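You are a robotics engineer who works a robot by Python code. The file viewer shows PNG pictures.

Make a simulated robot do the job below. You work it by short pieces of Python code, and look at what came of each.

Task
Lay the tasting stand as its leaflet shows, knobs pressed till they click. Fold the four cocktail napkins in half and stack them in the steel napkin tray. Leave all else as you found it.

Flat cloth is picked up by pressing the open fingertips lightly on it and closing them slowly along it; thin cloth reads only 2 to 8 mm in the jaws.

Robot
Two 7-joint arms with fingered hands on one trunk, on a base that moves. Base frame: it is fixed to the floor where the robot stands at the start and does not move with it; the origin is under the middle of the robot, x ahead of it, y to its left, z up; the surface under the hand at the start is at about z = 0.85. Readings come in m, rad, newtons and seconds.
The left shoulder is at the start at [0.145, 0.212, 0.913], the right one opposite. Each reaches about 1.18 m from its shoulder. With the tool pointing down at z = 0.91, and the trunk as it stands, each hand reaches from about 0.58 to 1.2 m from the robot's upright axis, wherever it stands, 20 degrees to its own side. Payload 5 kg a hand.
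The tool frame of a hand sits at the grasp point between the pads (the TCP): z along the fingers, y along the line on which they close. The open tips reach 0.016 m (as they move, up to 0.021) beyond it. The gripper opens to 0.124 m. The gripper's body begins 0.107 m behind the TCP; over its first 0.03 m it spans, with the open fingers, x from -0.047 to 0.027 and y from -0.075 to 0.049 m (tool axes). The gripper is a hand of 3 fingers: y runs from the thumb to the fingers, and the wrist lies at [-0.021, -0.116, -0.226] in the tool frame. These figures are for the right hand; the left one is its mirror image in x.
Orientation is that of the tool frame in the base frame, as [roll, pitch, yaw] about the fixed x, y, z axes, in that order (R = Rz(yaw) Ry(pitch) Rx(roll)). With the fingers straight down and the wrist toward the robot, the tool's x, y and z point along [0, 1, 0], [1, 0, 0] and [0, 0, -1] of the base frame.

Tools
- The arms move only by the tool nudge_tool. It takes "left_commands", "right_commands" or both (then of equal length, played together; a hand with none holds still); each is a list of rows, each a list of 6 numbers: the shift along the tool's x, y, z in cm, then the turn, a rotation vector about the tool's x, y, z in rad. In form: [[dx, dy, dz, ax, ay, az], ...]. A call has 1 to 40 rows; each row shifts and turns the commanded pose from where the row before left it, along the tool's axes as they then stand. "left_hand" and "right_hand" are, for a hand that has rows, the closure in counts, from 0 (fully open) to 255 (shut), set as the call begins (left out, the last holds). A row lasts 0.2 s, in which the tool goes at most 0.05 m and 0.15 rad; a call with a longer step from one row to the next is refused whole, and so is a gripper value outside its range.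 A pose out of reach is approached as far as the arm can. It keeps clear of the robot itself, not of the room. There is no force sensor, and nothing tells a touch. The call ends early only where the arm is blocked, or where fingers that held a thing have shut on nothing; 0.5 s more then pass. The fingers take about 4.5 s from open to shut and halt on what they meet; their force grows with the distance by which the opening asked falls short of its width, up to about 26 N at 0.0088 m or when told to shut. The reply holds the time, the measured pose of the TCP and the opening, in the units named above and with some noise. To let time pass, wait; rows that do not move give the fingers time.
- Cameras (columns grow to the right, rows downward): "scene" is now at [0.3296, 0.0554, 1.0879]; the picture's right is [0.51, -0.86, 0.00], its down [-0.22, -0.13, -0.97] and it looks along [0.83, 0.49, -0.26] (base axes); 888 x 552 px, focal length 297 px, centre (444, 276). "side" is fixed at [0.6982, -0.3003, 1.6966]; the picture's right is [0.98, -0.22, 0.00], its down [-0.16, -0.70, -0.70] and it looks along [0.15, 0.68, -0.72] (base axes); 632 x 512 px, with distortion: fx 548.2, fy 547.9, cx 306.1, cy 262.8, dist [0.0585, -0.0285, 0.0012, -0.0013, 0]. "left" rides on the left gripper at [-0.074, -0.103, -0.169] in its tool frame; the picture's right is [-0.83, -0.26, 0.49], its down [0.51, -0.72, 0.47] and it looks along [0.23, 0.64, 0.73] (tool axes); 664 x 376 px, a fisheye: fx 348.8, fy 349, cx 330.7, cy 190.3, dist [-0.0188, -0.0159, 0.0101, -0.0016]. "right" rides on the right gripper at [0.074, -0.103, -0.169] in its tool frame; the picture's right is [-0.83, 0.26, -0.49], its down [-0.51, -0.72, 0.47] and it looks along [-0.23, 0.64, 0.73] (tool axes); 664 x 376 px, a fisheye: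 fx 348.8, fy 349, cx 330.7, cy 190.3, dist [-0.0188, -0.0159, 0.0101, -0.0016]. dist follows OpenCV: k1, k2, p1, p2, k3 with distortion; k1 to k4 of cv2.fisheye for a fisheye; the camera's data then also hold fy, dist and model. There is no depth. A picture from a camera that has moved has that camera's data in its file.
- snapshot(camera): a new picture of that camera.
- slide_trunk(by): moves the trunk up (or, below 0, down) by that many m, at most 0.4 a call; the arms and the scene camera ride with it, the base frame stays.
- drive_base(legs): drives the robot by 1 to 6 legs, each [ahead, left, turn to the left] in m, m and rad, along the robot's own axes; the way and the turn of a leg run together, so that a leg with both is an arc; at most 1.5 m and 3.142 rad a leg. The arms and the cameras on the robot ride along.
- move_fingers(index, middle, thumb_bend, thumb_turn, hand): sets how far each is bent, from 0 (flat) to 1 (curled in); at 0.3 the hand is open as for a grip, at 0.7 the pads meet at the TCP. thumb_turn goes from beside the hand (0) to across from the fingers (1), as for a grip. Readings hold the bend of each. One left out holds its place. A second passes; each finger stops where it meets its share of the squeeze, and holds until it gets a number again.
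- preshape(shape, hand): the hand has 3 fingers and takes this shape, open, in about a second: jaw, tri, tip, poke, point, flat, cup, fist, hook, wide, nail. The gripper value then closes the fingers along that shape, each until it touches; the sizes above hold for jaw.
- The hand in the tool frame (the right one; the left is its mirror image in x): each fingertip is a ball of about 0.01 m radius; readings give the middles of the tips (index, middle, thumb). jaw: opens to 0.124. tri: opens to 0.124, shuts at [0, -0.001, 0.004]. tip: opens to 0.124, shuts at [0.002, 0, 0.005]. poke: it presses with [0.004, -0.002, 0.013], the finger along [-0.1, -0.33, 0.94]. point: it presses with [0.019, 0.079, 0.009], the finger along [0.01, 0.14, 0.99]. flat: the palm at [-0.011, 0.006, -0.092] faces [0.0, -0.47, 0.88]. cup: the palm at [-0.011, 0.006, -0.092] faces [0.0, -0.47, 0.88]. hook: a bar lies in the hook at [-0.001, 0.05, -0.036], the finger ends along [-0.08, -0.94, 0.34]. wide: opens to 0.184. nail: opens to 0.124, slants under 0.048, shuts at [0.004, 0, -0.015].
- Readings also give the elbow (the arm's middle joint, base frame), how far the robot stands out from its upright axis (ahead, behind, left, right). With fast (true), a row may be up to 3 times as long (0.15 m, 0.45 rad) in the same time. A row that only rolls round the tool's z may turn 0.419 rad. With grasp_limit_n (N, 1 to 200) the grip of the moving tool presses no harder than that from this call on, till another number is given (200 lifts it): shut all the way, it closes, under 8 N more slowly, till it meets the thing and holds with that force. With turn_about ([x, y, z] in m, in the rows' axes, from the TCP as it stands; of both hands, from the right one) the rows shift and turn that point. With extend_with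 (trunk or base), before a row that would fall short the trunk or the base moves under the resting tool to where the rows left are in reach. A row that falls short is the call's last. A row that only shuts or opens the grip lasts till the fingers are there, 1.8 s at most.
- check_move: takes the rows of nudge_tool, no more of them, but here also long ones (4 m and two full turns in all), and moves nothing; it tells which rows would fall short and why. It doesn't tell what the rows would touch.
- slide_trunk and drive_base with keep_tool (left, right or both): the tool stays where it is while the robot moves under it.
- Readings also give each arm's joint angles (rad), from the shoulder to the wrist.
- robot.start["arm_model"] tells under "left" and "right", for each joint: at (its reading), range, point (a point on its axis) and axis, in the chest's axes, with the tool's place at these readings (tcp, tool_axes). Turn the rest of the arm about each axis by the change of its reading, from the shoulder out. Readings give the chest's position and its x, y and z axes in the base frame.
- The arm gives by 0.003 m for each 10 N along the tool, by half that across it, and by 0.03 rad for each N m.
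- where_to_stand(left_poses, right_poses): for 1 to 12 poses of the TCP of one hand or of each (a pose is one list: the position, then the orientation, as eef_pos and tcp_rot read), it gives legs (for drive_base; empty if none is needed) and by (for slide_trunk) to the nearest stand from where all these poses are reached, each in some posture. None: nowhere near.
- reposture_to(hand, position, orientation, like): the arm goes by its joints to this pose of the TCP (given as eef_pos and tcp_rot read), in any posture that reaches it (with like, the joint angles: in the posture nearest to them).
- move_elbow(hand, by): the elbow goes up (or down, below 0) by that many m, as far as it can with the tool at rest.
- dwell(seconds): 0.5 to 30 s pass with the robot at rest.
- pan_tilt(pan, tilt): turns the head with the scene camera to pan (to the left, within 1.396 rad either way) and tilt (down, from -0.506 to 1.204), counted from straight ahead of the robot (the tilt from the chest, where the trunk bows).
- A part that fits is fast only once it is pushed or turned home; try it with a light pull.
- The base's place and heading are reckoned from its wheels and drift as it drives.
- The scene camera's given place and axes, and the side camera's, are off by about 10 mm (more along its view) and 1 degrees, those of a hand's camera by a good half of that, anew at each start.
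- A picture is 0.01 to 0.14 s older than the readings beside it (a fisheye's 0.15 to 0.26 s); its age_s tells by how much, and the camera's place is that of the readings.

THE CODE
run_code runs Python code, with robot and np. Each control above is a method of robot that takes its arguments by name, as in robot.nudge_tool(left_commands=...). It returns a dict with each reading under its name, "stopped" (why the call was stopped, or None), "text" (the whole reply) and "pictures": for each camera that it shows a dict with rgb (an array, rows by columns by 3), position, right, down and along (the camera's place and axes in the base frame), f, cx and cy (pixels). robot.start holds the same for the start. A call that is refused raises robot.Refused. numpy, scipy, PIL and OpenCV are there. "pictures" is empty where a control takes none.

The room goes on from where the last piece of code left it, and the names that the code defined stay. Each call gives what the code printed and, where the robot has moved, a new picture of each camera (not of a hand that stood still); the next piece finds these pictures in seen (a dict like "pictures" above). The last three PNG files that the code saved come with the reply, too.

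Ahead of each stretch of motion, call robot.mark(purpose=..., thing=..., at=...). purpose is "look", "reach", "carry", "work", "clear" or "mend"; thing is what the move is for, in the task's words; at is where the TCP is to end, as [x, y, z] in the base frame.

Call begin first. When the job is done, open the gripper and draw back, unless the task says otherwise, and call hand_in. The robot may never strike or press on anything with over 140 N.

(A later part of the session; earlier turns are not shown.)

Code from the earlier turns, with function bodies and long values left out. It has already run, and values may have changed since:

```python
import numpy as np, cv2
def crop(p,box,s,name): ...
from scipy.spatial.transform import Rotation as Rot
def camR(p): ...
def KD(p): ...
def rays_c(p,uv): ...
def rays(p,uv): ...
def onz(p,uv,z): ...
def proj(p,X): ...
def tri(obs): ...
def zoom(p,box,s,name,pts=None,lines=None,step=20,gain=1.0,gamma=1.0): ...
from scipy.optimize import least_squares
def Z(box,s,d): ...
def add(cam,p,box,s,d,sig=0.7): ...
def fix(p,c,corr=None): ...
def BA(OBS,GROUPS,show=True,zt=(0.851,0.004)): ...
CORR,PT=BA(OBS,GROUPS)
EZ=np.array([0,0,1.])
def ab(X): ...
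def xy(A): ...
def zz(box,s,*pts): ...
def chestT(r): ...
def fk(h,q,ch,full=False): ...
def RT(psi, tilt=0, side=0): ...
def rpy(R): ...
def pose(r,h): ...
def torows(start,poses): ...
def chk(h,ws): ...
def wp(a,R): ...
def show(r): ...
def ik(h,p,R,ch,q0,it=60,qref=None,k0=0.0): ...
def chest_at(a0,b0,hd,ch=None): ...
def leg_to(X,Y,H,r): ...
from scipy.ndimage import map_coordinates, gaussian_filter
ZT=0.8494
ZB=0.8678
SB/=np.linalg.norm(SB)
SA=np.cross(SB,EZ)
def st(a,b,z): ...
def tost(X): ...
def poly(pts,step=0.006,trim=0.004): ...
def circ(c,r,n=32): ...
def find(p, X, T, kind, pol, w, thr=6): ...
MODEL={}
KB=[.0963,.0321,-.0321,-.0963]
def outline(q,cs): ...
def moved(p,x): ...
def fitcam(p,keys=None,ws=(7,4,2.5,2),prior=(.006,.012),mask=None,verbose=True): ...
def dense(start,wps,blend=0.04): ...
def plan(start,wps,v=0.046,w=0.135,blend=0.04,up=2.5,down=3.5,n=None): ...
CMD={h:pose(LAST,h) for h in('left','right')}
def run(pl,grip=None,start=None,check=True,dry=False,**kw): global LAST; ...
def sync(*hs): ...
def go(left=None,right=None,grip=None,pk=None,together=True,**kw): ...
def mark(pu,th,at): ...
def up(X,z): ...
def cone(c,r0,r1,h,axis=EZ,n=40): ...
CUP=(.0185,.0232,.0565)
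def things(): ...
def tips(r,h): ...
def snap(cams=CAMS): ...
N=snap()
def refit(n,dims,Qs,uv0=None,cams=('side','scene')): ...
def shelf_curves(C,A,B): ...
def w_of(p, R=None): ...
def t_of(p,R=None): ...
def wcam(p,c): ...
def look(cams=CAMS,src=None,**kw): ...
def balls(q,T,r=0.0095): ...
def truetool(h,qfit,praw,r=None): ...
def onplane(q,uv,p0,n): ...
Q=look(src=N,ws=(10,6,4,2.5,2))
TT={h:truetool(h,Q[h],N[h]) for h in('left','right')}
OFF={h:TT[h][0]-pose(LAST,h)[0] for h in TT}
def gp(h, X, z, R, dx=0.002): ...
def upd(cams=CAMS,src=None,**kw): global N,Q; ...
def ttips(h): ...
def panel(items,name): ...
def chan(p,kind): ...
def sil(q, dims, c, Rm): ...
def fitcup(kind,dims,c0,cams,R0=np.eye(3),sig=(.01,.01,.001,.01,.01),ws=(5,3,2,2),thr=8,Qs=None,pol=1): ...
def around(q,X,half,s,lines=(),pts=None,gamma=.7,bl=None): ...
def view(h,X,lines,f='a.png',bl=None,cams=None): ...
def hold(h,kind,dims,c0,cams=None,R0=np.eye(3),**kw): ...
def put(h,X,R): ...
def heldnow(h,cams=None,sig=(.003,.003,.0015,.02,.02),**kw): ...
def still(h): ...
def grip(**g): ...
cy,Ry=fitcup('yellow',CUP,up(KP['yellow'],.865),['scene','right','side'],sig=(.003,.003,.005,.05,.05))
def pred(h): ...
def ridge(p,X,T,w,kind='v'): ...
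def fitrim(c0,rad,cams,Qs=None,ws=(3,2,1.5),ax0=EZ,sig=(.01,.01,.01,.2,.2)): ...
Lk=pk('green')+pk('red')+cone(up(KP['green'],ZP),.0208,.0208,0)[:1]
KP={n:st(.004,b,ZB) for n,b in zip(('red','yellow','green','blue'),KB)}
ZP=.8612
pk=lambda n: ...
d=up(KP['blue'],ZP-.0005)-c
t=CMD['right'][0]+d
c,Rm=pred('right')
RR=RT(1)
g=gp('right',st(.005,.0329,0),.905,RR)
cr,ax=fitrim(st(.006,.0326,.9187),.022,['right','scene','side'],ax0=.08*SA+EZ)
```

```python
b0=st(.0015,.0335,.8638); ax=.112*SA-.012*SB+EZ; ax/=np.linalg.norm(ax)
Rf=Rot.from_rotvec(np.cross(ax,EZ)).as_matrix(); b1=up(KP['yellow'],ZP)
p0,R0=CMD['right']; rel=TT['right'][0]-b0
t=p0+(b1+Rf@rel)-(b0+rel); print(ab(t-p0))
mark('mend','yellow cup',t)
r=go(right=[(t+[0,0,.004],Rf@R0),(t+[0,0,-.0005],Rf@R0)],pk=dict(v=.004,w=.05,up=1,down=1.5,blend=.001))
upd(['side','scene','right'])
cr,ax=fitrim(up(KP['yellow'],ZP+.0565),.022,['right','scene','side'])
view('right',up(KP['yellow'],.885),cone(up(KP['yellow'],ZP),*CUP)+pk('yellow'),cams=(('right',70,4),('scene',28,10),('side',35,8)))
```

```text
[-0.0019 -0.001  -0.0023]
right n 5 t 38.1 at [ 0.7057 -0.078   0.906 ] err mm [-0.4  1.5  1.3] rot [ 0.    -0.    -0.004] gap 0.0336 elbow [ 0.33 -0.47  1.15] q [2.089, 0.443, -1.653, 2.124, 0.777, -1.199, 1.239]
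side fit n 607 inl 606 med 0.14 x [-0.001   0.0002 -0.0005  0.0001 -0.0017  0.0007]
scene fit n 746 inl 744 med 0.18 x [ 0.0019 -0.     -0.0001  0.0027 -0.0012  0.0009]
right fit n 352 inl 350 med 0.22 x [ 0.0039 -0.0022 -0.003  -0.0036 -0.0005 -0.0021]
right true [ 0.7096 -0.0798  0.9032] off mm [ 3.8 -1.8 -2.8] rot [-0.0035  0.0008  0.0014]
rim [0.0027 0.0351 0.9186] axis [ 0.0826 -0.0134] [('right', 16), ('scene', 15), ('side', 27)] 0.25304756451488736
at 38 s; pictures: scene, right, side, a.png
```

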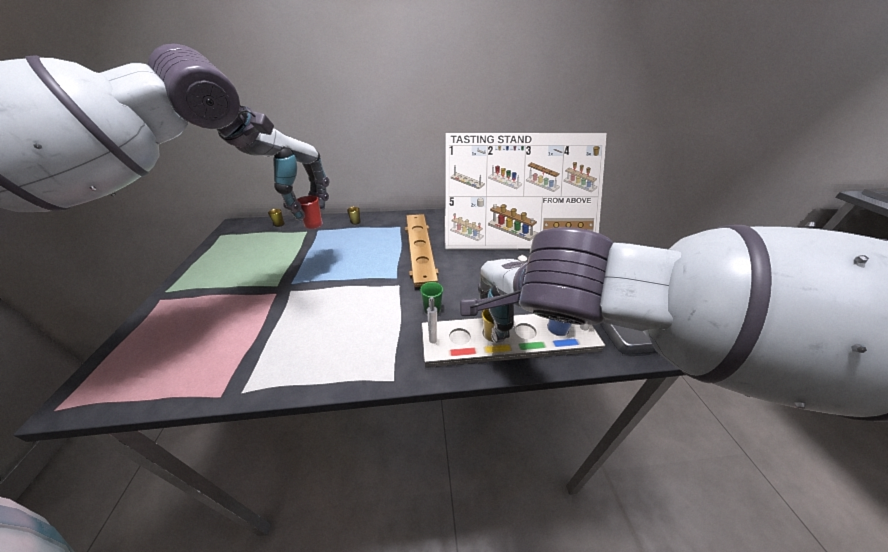

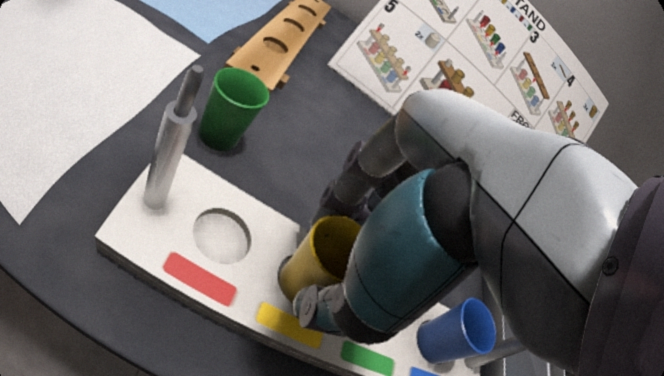

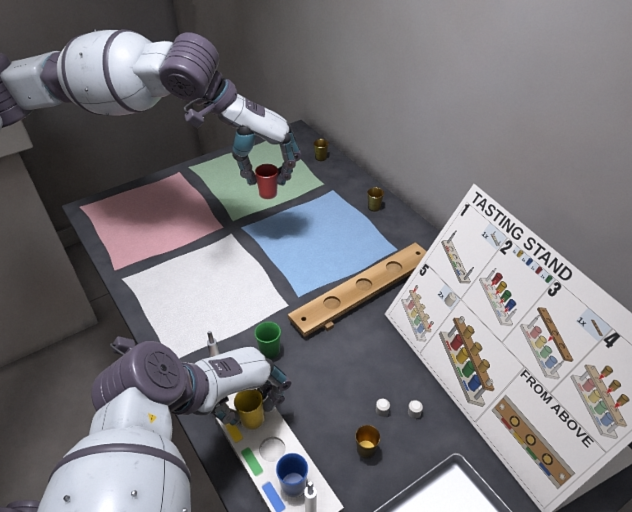

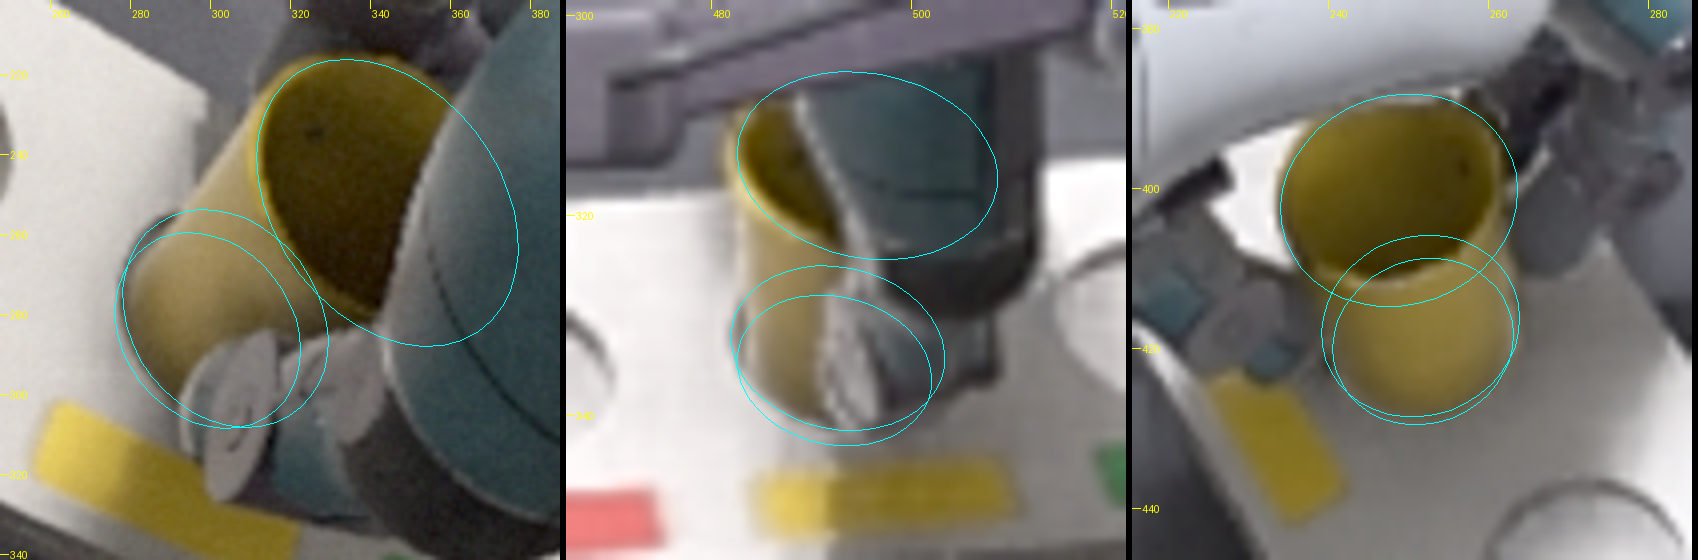

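```python
X=up(KP['yellow'],.885)
panel([around(Q['right'],X,62,6,gamma=1),around(Q['scene'],X,24,14,gamma=1),around(Q['side'],X,28,12,gamma=1)],'a.png')
cy,Ry=fitcup('yellow',CUP,up(KP['yellow'],.863),['scene','right','side'],sig=(.003,.003,.003,.1,.1)); print(tost(cy))
panel([around(Q[k],X,hf,s,cone(cy,*CUP,axis=Ry[:,2])+pk('yellow'),gamma=1) for k,hf,s in(('right',62,6),('scene',24,14),('side',28,12))],'b.png')
cr,ax=fitrim(up(KP['blue'],ZP+.0565),.022,['right','scene','side']); print('blue bottom',tost(cr-ax*.0565))
X=up(KP['blue'],.885)
panel([around(Q[k],X,hf,s,cone(up(KP['blue'],ZP),*CUP)+pk('blue'),gamma=1) for k,hf,s in(('right',62,6),('scene',24,14),('side',28,12))],'c.png')
```

```text
yellow bottom [ 0.7101 -0.0825  0.8639] axis [-0.0186  0.0022  0.9998] [('scene', 17, 13), ('right', 26, 21), ('side', 64, 62)]
[0.005  0.0321 0.8639]
rim [ 0.0008 -0.092   0.9192] axis [ 0.0111 -0.0074] [('right', 47), ('scene', 8), ('side', 20)] 0.22677737180587113
blue bottom [ 0.0001 -0.0916  0.8627]
at 38 s; pictures: none, as the robot has not moved
```

View /workdir/runs/start0/a.png

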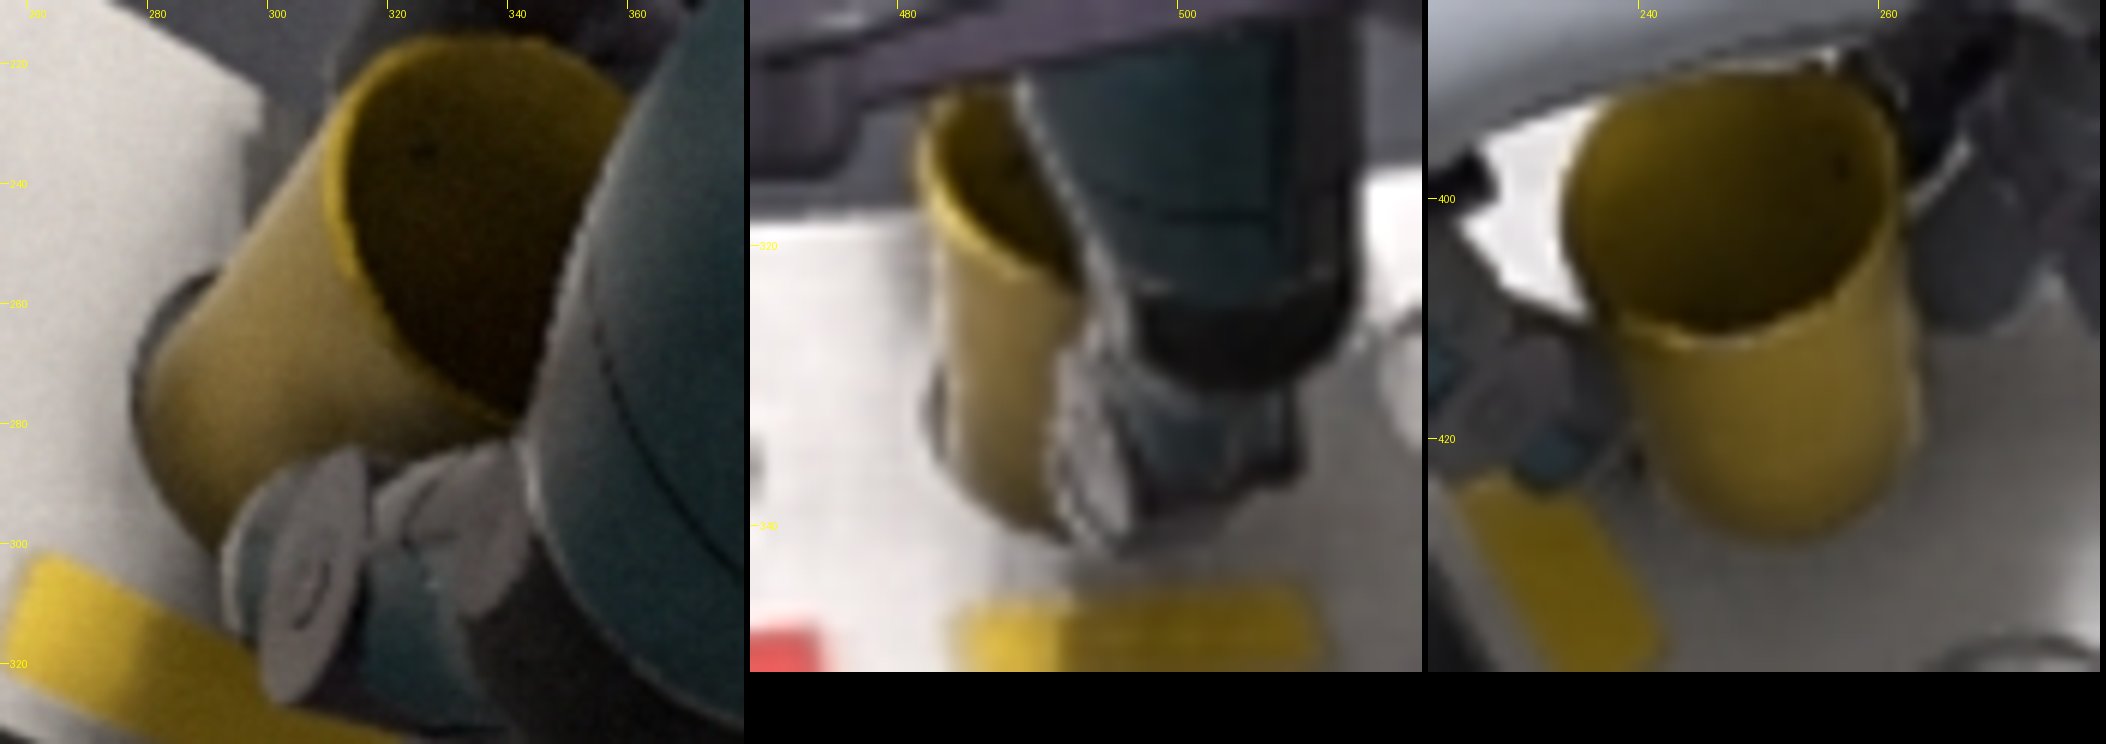

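View /workdir/runs/start0/b.png

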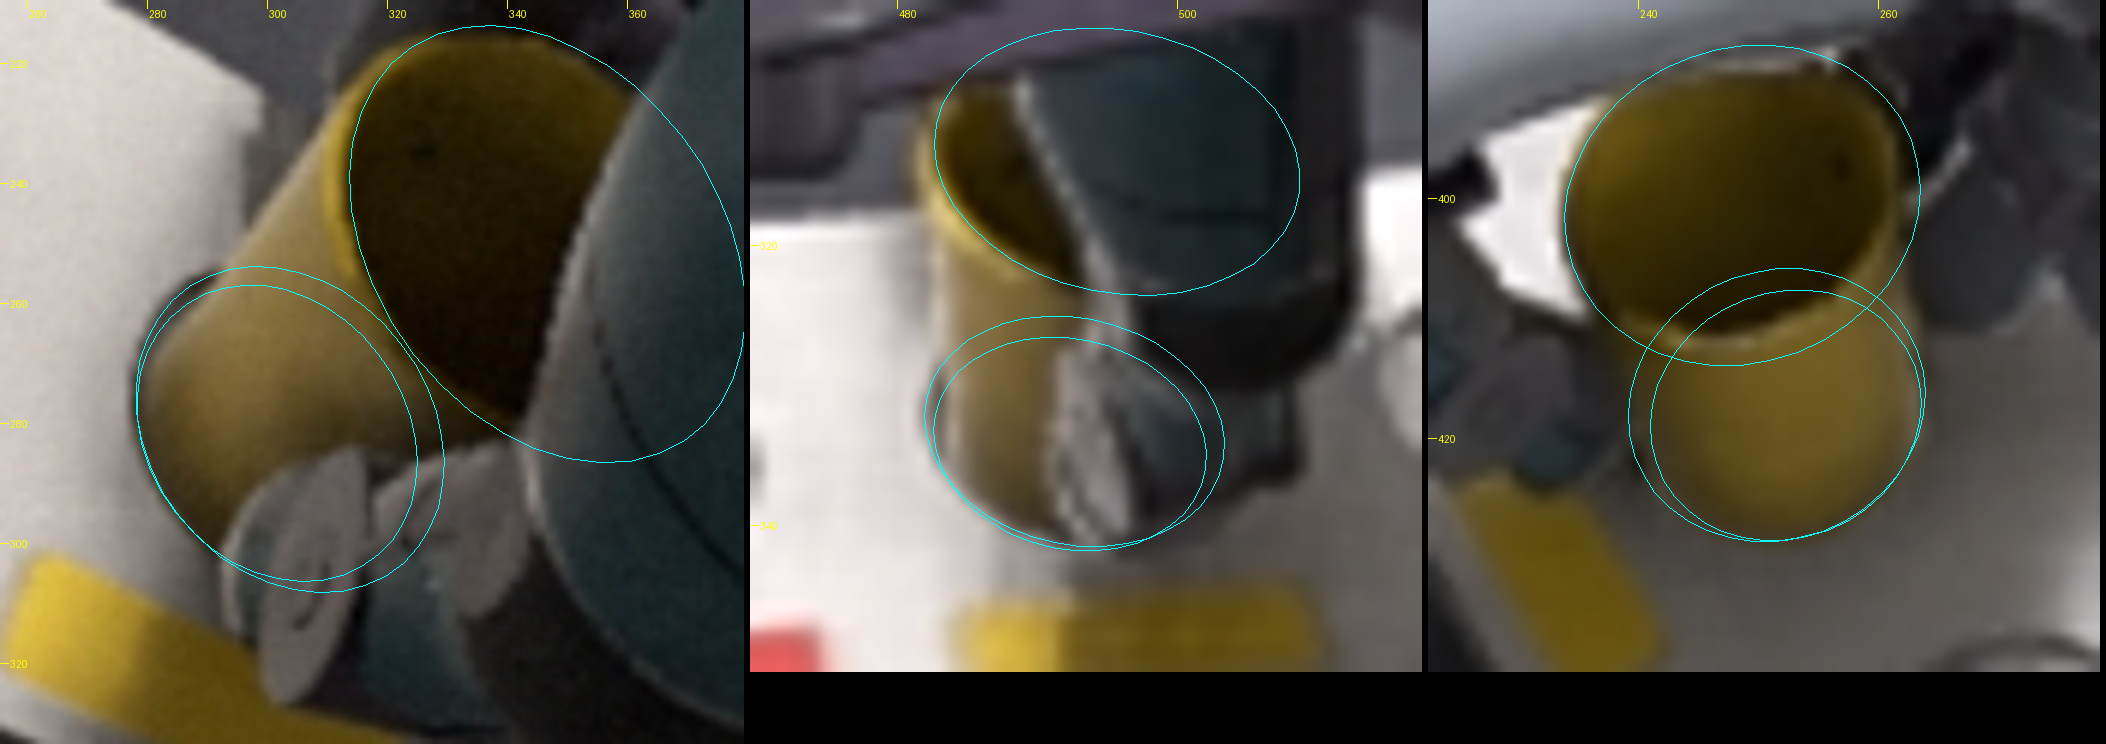

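View /workdir/runs/start0/c.png

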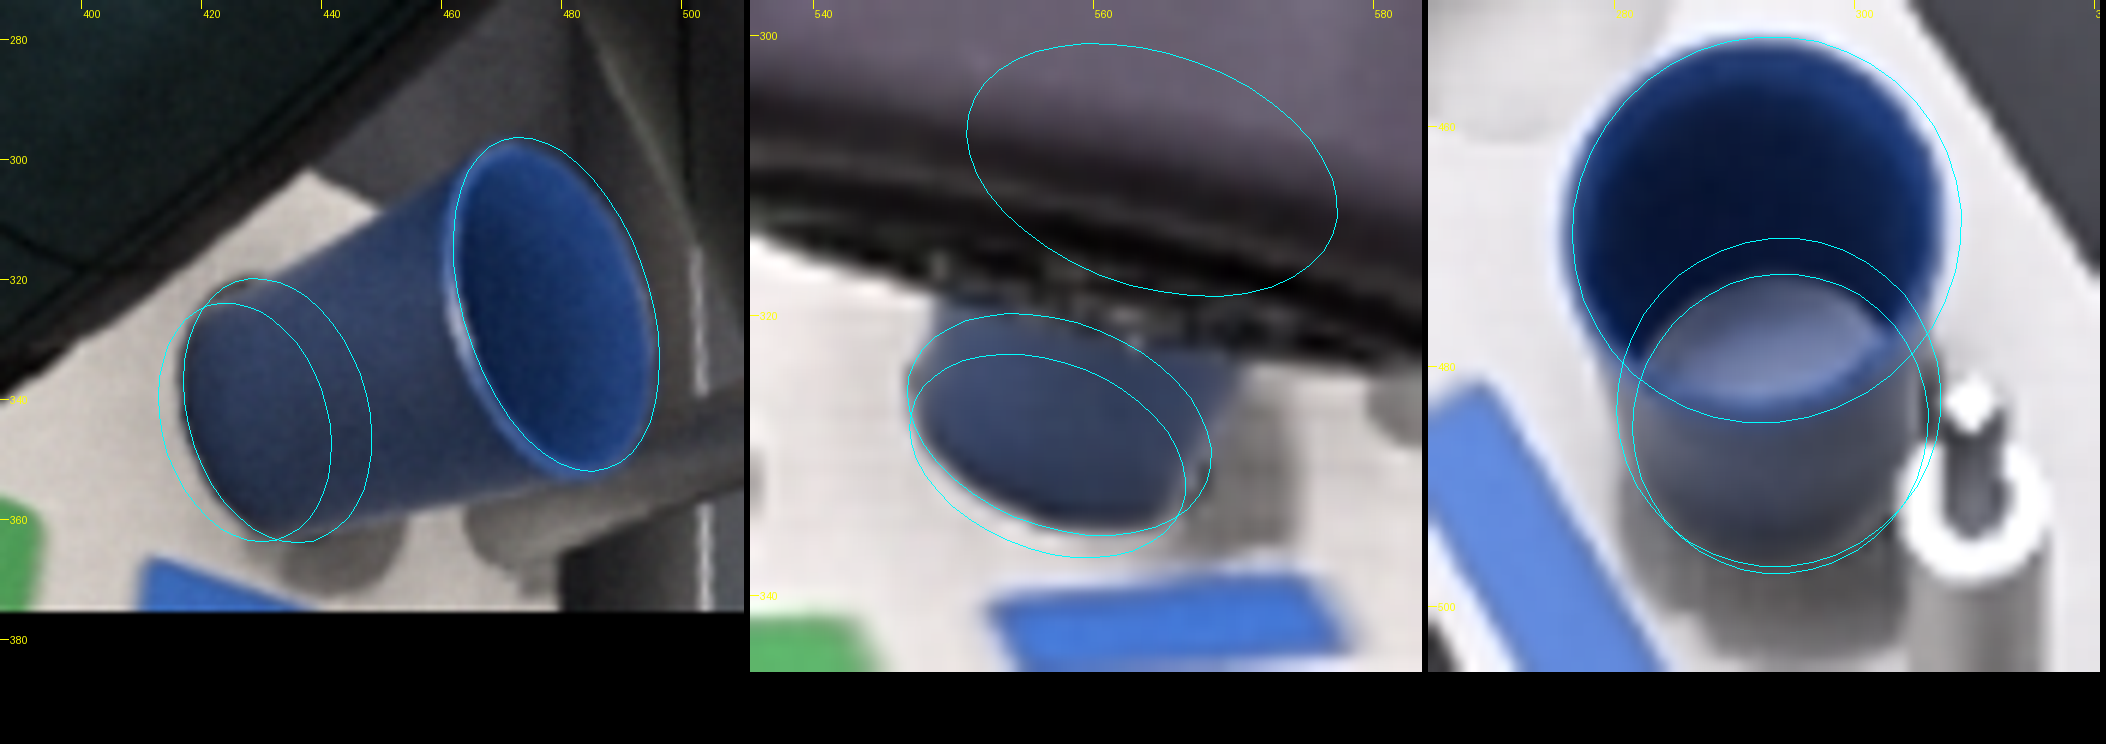

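```python
mark('clear','yellow cup',CMD['right'][0]+[0,0,.05])
r=grip(right=118)
sync('right'); RR=RT(38); OFF['right']=xy((.003,-.001,-.002)); g=gp('right',PT['green'],.893,RR)
mark('reach','green cup',g+[0,0,.045])
# the thumb passes behind the post's pin
r=go(right=[(up(CMD['right'][0],.965),RT(3)),(xy((.79,-.03,.975)),RT(22)),(up(g,.965),RR),(g+[0,0,.045],RR)],pk=dict(blend=.025,v=.04))
upd(['side','scene','right'])
cr,ax=fitrim(up(KP['yellow'],ZP+.0565),.022,['scene','side'])
X=up(KP['yellow'],.885)
panel([around(Q[k],X,hf,s,cone(up(KP['yellow'],ZP),*CUP)+pk('yellow'),gamma=1) for k,hf,s in(('right',62,4),('scene',24,11),('side',28,10))],'a.png')
```

```text
right n 1 t 39.7 at [ 0.7064 -0.0794  0.9039] err mm [ 0.2  0.1 -0.8] rot [ 0.     0.002 -0.004] gap 0.0662 elbow [ 0.33 -0.47  1.15] q [2.087, 0.443, -1.655, 2.121, 0.775, -1.197, 1.239]
right [[0.0081, 0.0426, 0.0047], [-0.016, 0.0423, 0.0052], [0.0003, -0.044, 0.004]]
right n 10 t 42.1 at [0.8009 0.0319 0.94  ] err mm [ 0.4  0.9 -0. ] rot [ 0.001 -0.001  0.005] gap 0.0666 elbow [ 0.43 -0.39  1.17] q [2.126, 0.175, -1.576, 1.688, 1.381, -0.941, 0.316]
side fit n 514 inl 513 med 0.12 x [-0.0014  0.0005  0.0004 -0.0006 -0.0017  0.0003]
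scene fit n 640 inl 635 med 0.18 x [ 0.0016 -0.      0.0001  0.0027 -0.0012  0.0005]
right fit n 227 inl 222 med 0.19 x [ 0.003  -0.0017  0.001  -0.0071  0.0012 -0.0001]
right true [0.8032 0.0309 0.9405] off mm [ 2.3 -1.   0.5] rot [-0.0063  0.0036  0.0034]
rim [-0.0095  0.0407  0.9342] axis [-0.0685  0.1722] [('scene', 23), ('side', 0)] 0.25154728680040156
at 42 s; pictures: scene, right, side, a.png
```

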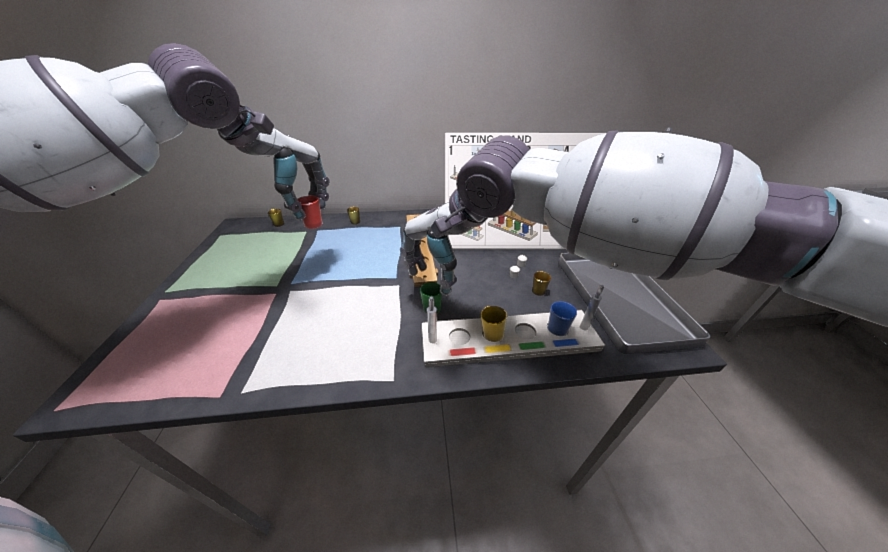

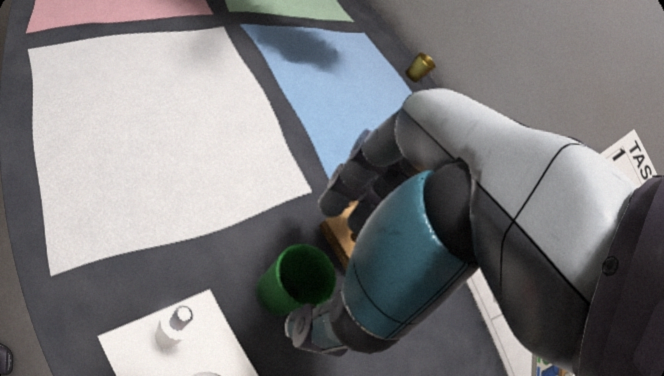

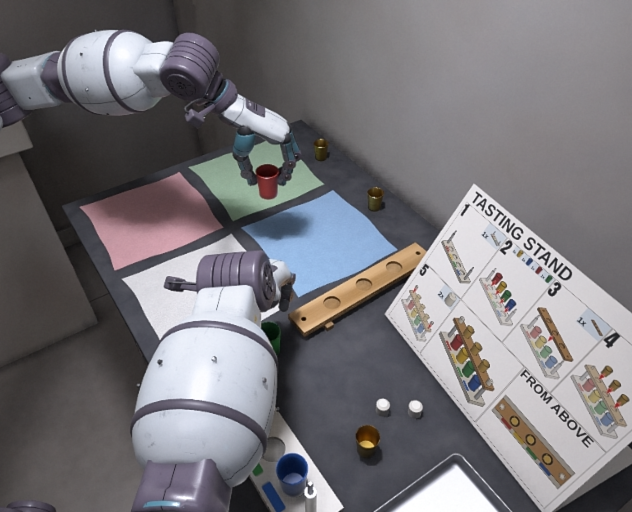

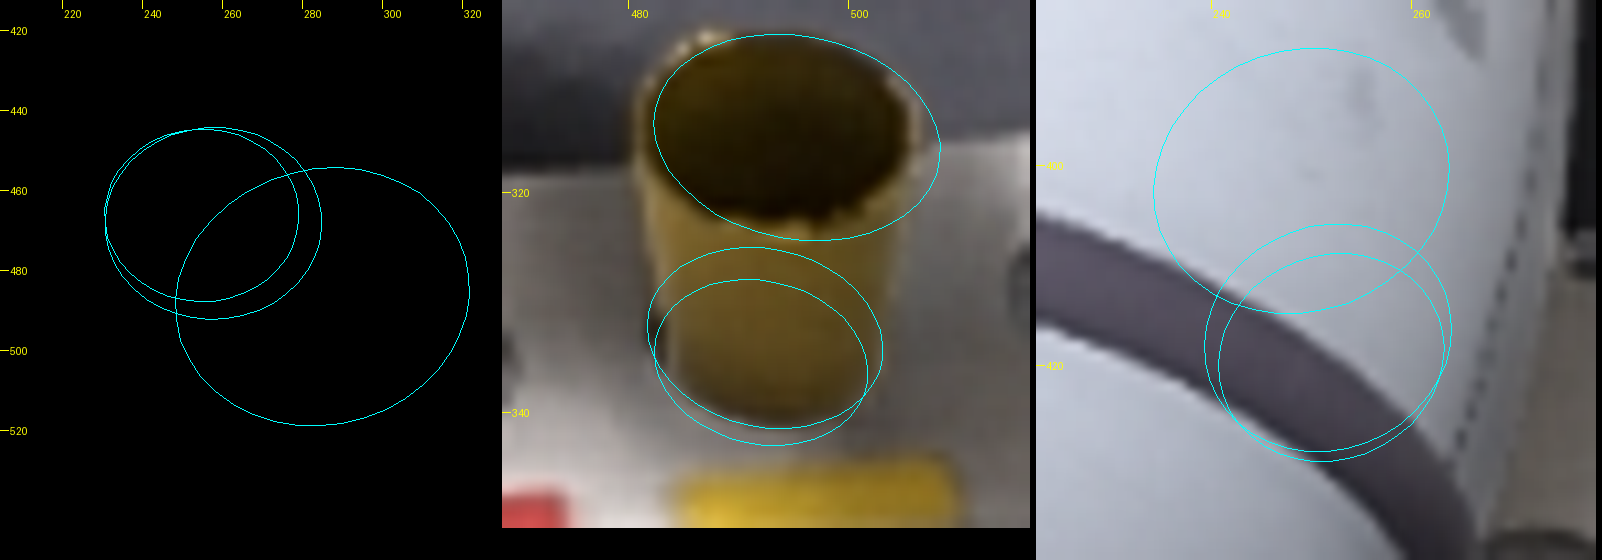

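```python
c,Rm=fitcup('green',CUP,up(PT['green'],ZT),['right','scene'],sig=(.005,.005,.0003,.002,.002)); print('was',ab(PT['green']))
assert np.linalg.norm((c-PT['green'])[:2])<.003
PT['green']=up((c+PT['green'])/2,.9058); sync('right'); OFF['right'][2]=-.001
g=gp('right',PT['green'],.893,RR); mark('reach','green cup',g)
r=go(right=[(g,RR)],pk=dict(v=.025,up=1.5,down=2.5))
r=grip(right=255)
upd(['side','scene','right'])
c,Rm=hold('right','green',CUP,up(PT['green'],ZT),cams=['right','scene'],sig=(.002,.002,.0003,.005,.005))
view('right',c+[0,0,.02],cone(c,*CUP,axis=Rm[:,2]),cams=(('right',70,5),('scene',28,12)))
```

```text
green bottom [0.8048 0.0278 0.8477] axis [0.0108 0.0293 0.9995] [('right', 62, 56), ('scene', 42, 42)]
was [0.8039 0.0278 0.9057]
right n 4 t 43.2 at [0.8009 0.0302 0.8938] err mm [-0.7 -0.8 -0.2] rot [ 0.    -0.    -0.004] gap 0.0666 elbow [ 0.43 -0.39  1.14] q [2.066, 0.175, -1.607, 1.682, 1.309, -0.911, 0.332]
right n 1 t 45.3 at [0.8008 0.0301 0.8939] err mm [-0.7 -0.9 -0.1] rot [ 0.001 -0.001 -0.004] gap 0.0328 elbow [ 0.43 -0.39  1.14] q [2.068, 0.175, -1.607, 1.682, 1.309, -0.911, 0.332]
right [[0.009, 0.0263, 0.0048], [-0.0156, 0.0243, 0.0055], [-0.0002, -0.0306, 0.0039]]
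side fit n 521 inl 520 med 0.12 x [-0.0015  0.0003  0.0006 -0.0007 -0.0018  0.0004]
scene fit n 617 inl 612 med 0.17 x [ 0.0016  0.      0.0001  0.0027 -0.0011  0.0009]
right fit n 127 inl 125 med 0.13 x [ 0.0042 -0.0041  0.0001 -0.0025  0.0048  0.    ]
right true [0.8032 0.0274 0.8934] off mm [ 2.4 -2.7 -0.5] rot [-0.0007  0.0053  0.0035]
green bottom [0.804  0.0265 0.8494] axis [-0.0002  0.0002  1.    ] [('right', 24, 23), ('scene', 27, 22)]
 in tool [-0.0013  0.0002  0.044 ] [ 0.003  -0.0031 -1.    ]
at 45 s; pictures: scene, right, side, a.png
```

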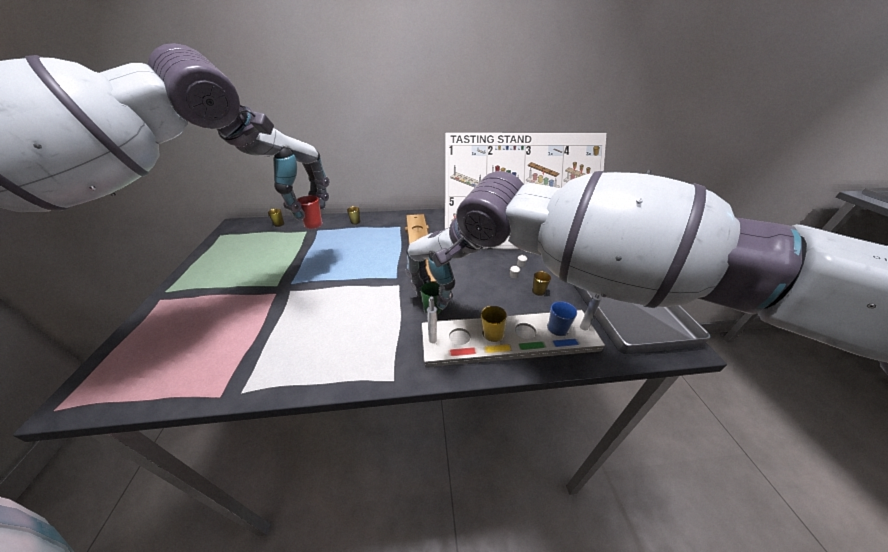

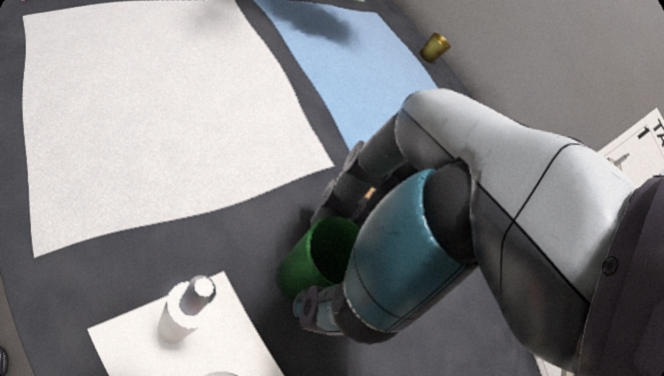

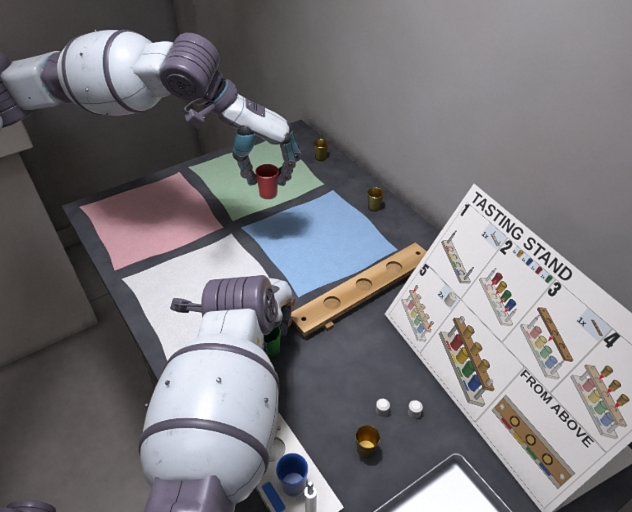

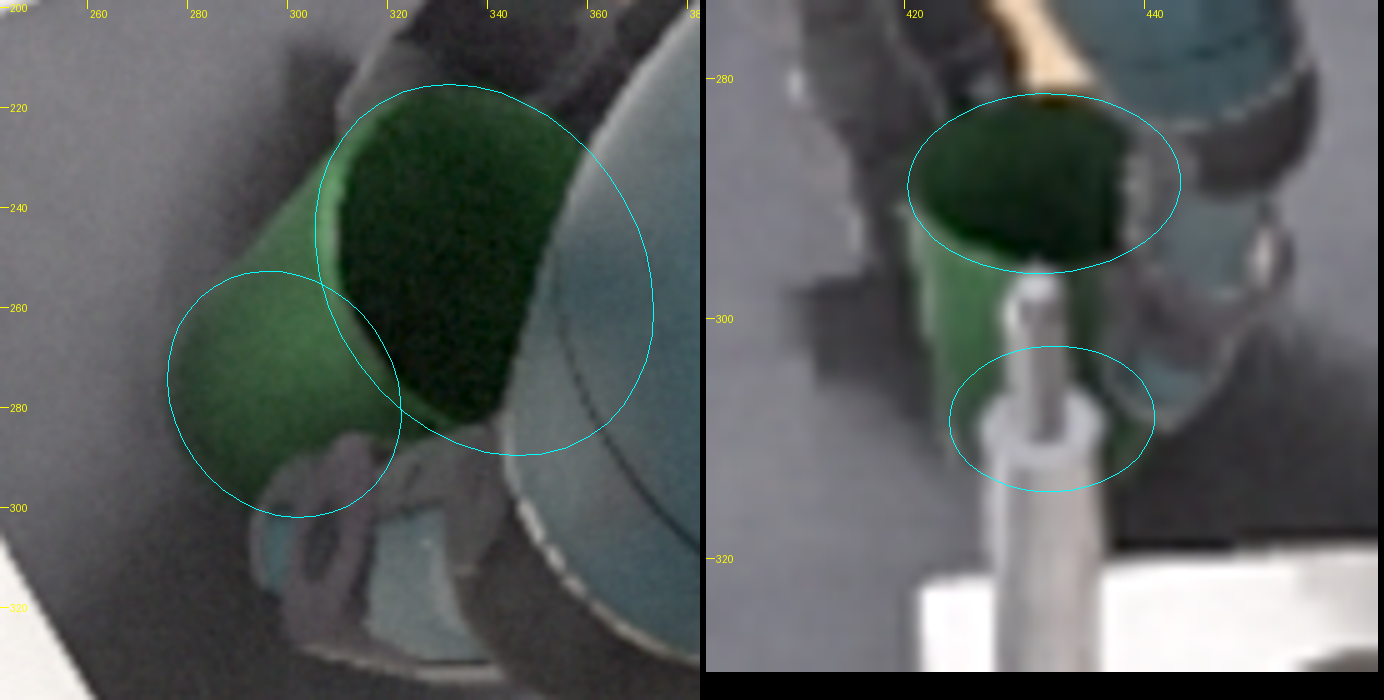

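```python
sync('right'); OFF['right']=xy((.0036,-.0012,-.003))
RR=RT(1); t=put('right',up(KP['green'],.874),RR)
mark('carry','green cup',t)
r=go(right=[(up(CMD['right'][0],.985),CMD['right'][1]),(up(t,.99),RR,.02),(t,RR)],pk=dict(blend=.035))
upd(['side','scene','right'])
c,Rm=pred('right'); print('green to pocket',tost(KP['green'])-tost(c))
view('right',c+[0,0,.02],cone(c,*CUP,axis=Rm[:,2])+pk('green'),f='b.png',cams=(('right',70,4),('scene',28,10),('side',35,8)))
cr,ax=fitrim(up(KP['yellow'],ZP+.0575)+.003*SB,.022,['right','scene','side']); print('yellow bottom',tost(cr-ax*.0565))
X=up(KP['yellow'],.885)
panel([around(Q[k],X,hf,s,cone(up(KP['yellow'],ZP),*CUP)+pk('yellow'),gamma=1) for k,hf,s in(('right',62,5),('scene',24,11),('side',28,10))],'a.png')
```

```text
right n 11 t 48.0 at [ 0.7063 -0.144   0.9218] err mm [0.  0.3 0.8] rot [-0.002  0.007  0.003] gap 0.0324 elbow [ 0.3  -0.5   1.18] q [2.155, 0.531, -1.646, 2.044, 1.021, -1.136, 1.04]
side fit n 588 inl 587 med 0.13 x [-0.001   0.0002  0.     -0.0003 -0.0016  0.0007]
scene fit n 737 inl 735 med 0.18 x [ 0.0013 -0.0003  0.0001  0.003  -0.0016  0.001 ]
right fit n 279 inl 279 med 0.28 x [ 0.0029 -0.0033 -0.0019  0.001   0.004   0.0004]
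right true [ 0.7087 -0.1453  0.9194] off mm [ 2.4 -1.3 -2.4] rot [0.0023 0.0034 0.0039]
green to pocket [ 0.0016 -0.0002 -0.0076]
rim [0.0045 0.0357 0.9179] axis [-0.0121  0.1088] [('right', 32), ('scene', 42), ('side', 5)] 0.22652638070384576
yellow bottom [0.0051 0.0295 0.8618]
at 48 s; pictures: scene, right, side, b.png, a.png
```

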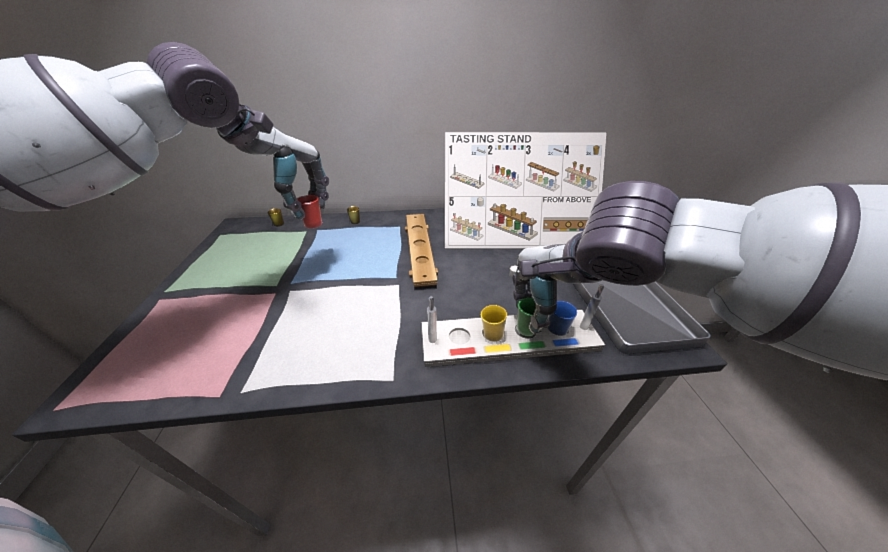

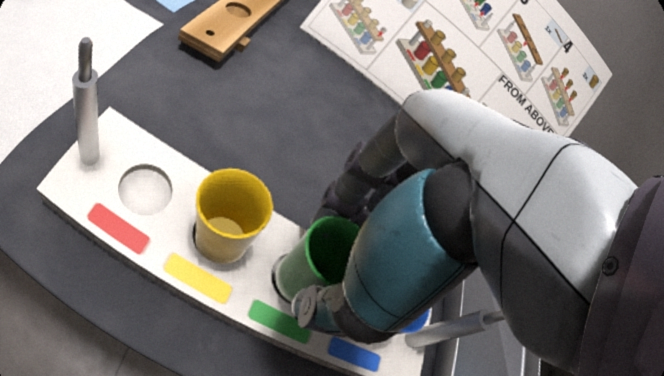

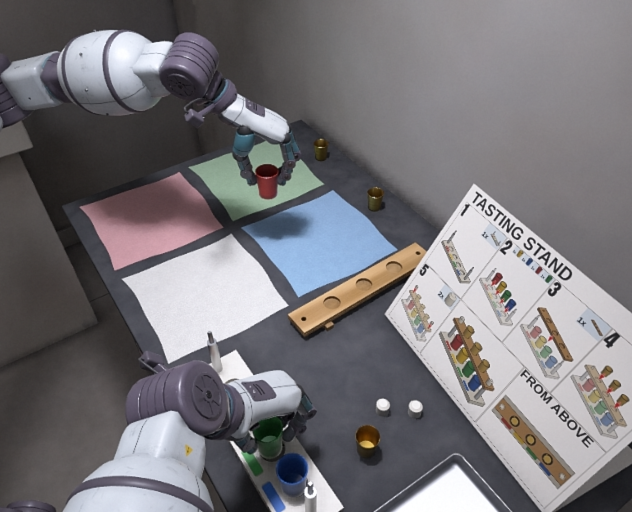

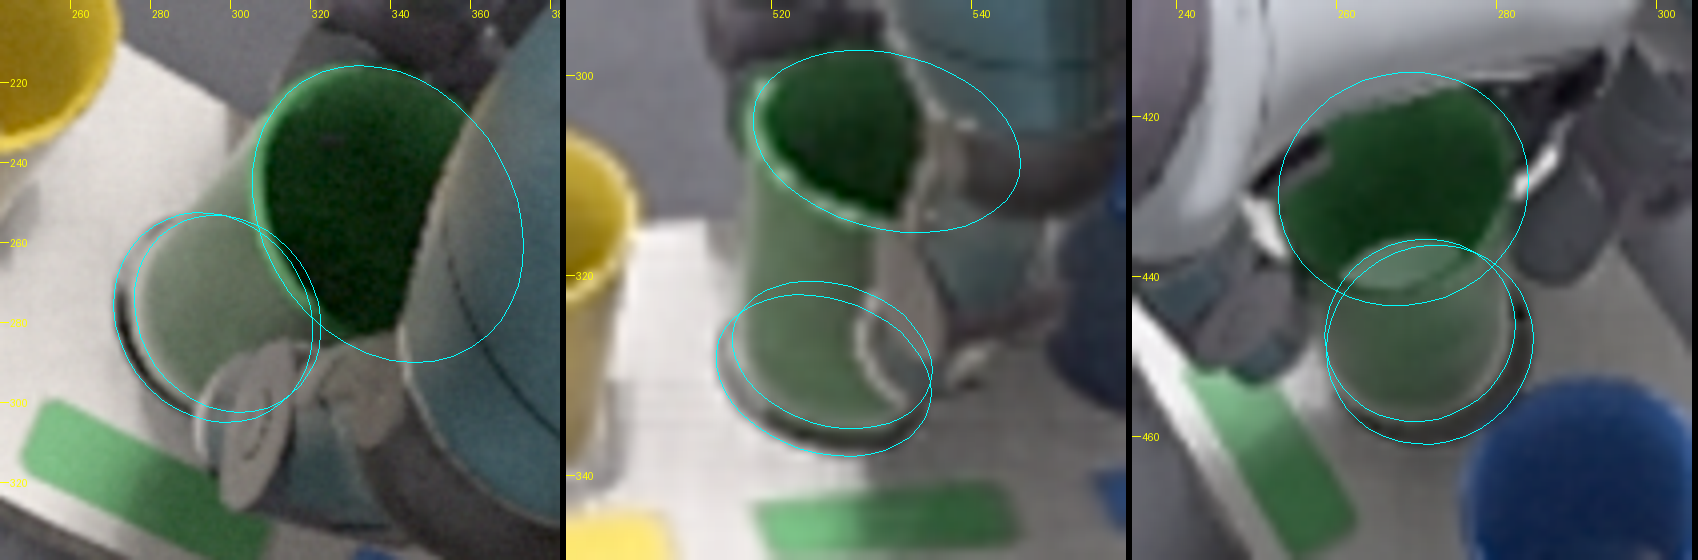

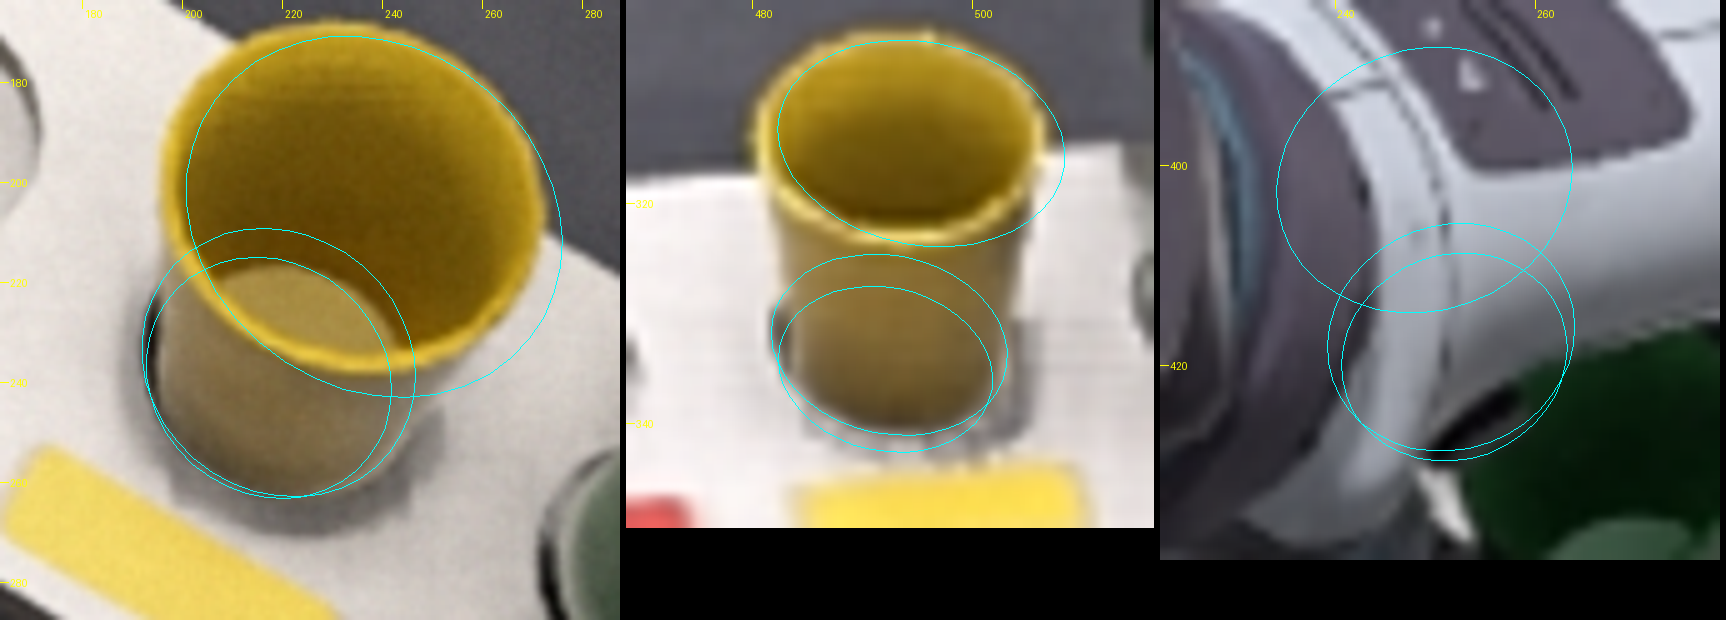

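```python
t=CMD['right'][0]+.0014*SA-.0006*SB+[0,0,-.0145]
mark('carry','green cup',t)
r=go(right=[(t+[0,0,.010],CMD['right'][1]),(t,CMD['right'][1])],pk=dict(v=.006,up=1,down=2,blend=.002))
MODEL.pop('k3'); ZP=.8605
upd(['side','scene','right'])
c,Rm=pred('right'); print('pred',tost(c),'pocket',tost(KP['green']))
view('right',up(KP['green'],.885),cone(up(KP['green'],ZP),*CUP)+pk('green'),cams=(('right',70,4),('scene',28,10),('side',35,8)))
mark('clear','green cup',t)
r=grip(right=112)
t=CMD['right'][0]+SB*(.0343+.0321)+SA*.0005
mark('mend','yellow cup',t)
r=go(right=[(t,CMD['right'][1])],pk=dict(v=.025,up=1.5,down=2))
upd(['side','scene','right'])
print('yellow axis in tool',(st(.0047,.0335,.898)-TT['right'][0])@TT['right'][1],TT['right'][0][2])
cr,ax=fitrim(up(KP['green'],ZP+.0565),.022,['right','scene','side']); print('green bottom',tost(cr-ax*.0565))
X=up(KP['green'],.885)
panel([around(Q[k],X,hf,s,cone(up(KP['green'],ZP),*CUP)+pk('green'),gamma=1) for k,hf,s in(('right',62,4),('scene',24,11),('side',28,10))],'b.png')
```

```text
right n 4 t 49.1 at [ 0.7082 -0.1441  0.9074] err mm [0.5 0.7 0.9] rot [-0.002  0.006  0.005] gap 0.0324 elbow [ 0.3  -0.5   1.17] q [2.135, 0.527, -1.653, 2.037, 0.995, -1.127, 1.042]
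side fit n 567 inl 567 med 0.12 x [-0.0011  0.0002  0.0002 -0.0004 -0.0017  0.0007]
scene fit n 719 inl 718 med 0.17 x [ 0.0017  0.0001 -0.0001  0.0028 -0.0014  0.0011]
right fit n 228 inl 226 med 0.21 x [ 0.0028 -0.0017 -0.0022 -0.0032  0.0012 -0.0015]
right true [ 0.7111 -0.1448  0.9051] off mm [ 2.9 -0.7 -2.3] rot [-0.0026  0.0022  0.002 ]
pred [ 0.0049 -0.0317  0.8611] pocket [ 0.004  -0.0321  0.8678]
right n 1 t 50.7 at [ 0.7081 -0.1442  0.9074] err mm [0.4 0.6 0.9] rot [-0.002  0.006  0.004] gap 0.0696 elbow [ 0.3  -0.5   1.17] q [2.135, 0.527, -1.653, 2.037, 0.995, -1.127, 1.042]
right [[0.0079, 0.0442, 0.0049], [-0.015, 0.0435, 0.0051], [0.0012, -0.0455, 0.0036]]
right n 5 t 52.1 at [ 0.7074 -0.0781  0.9068] err mm [0.2 0.3 0.3] rot [-0.002  0.006  0.004] gap 0.0698 elbow [ 0.34 -0.47  1.17] q [2.128, 0.414, -1.653, 2.056, 0.949, -1.199, 1.162]
side fit n 577 inl 577 med 0.13 x [-0.0011  0.0002 -0.0003 -0.0001 -0.0017  0.0006]
scene fit n 717 inl 716 med 0.18 x [ 0.0018  0.0002 -0.0001  0.0026 -0.0014  0.0011]
right fit n 266 inl 266 med 0.25 x [ 0.0025 -0.0019 -0.0039 -0.0035 -0.0047 -0.0019]
right true [ 0.7106 -0.0794  0.9036] off mm [ 3.2 -1.2 -3.2] rot [-0.0049 -0.0032  0.0016]
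yellow axis in tool [-0.0017 -0.0009  0.0056] 0.9035905806706748
rim [ 0.0036 -0.0306  0.9185] axis [-0.0496 -0.0366] [('right', 13), ('scene', 26), ('side', 30)] 0.20889223512688482
green bottom [ 0.0064 -0.0285  0.8621]
at 52 s; pictures: scene, right, side, a.png, b.png
```

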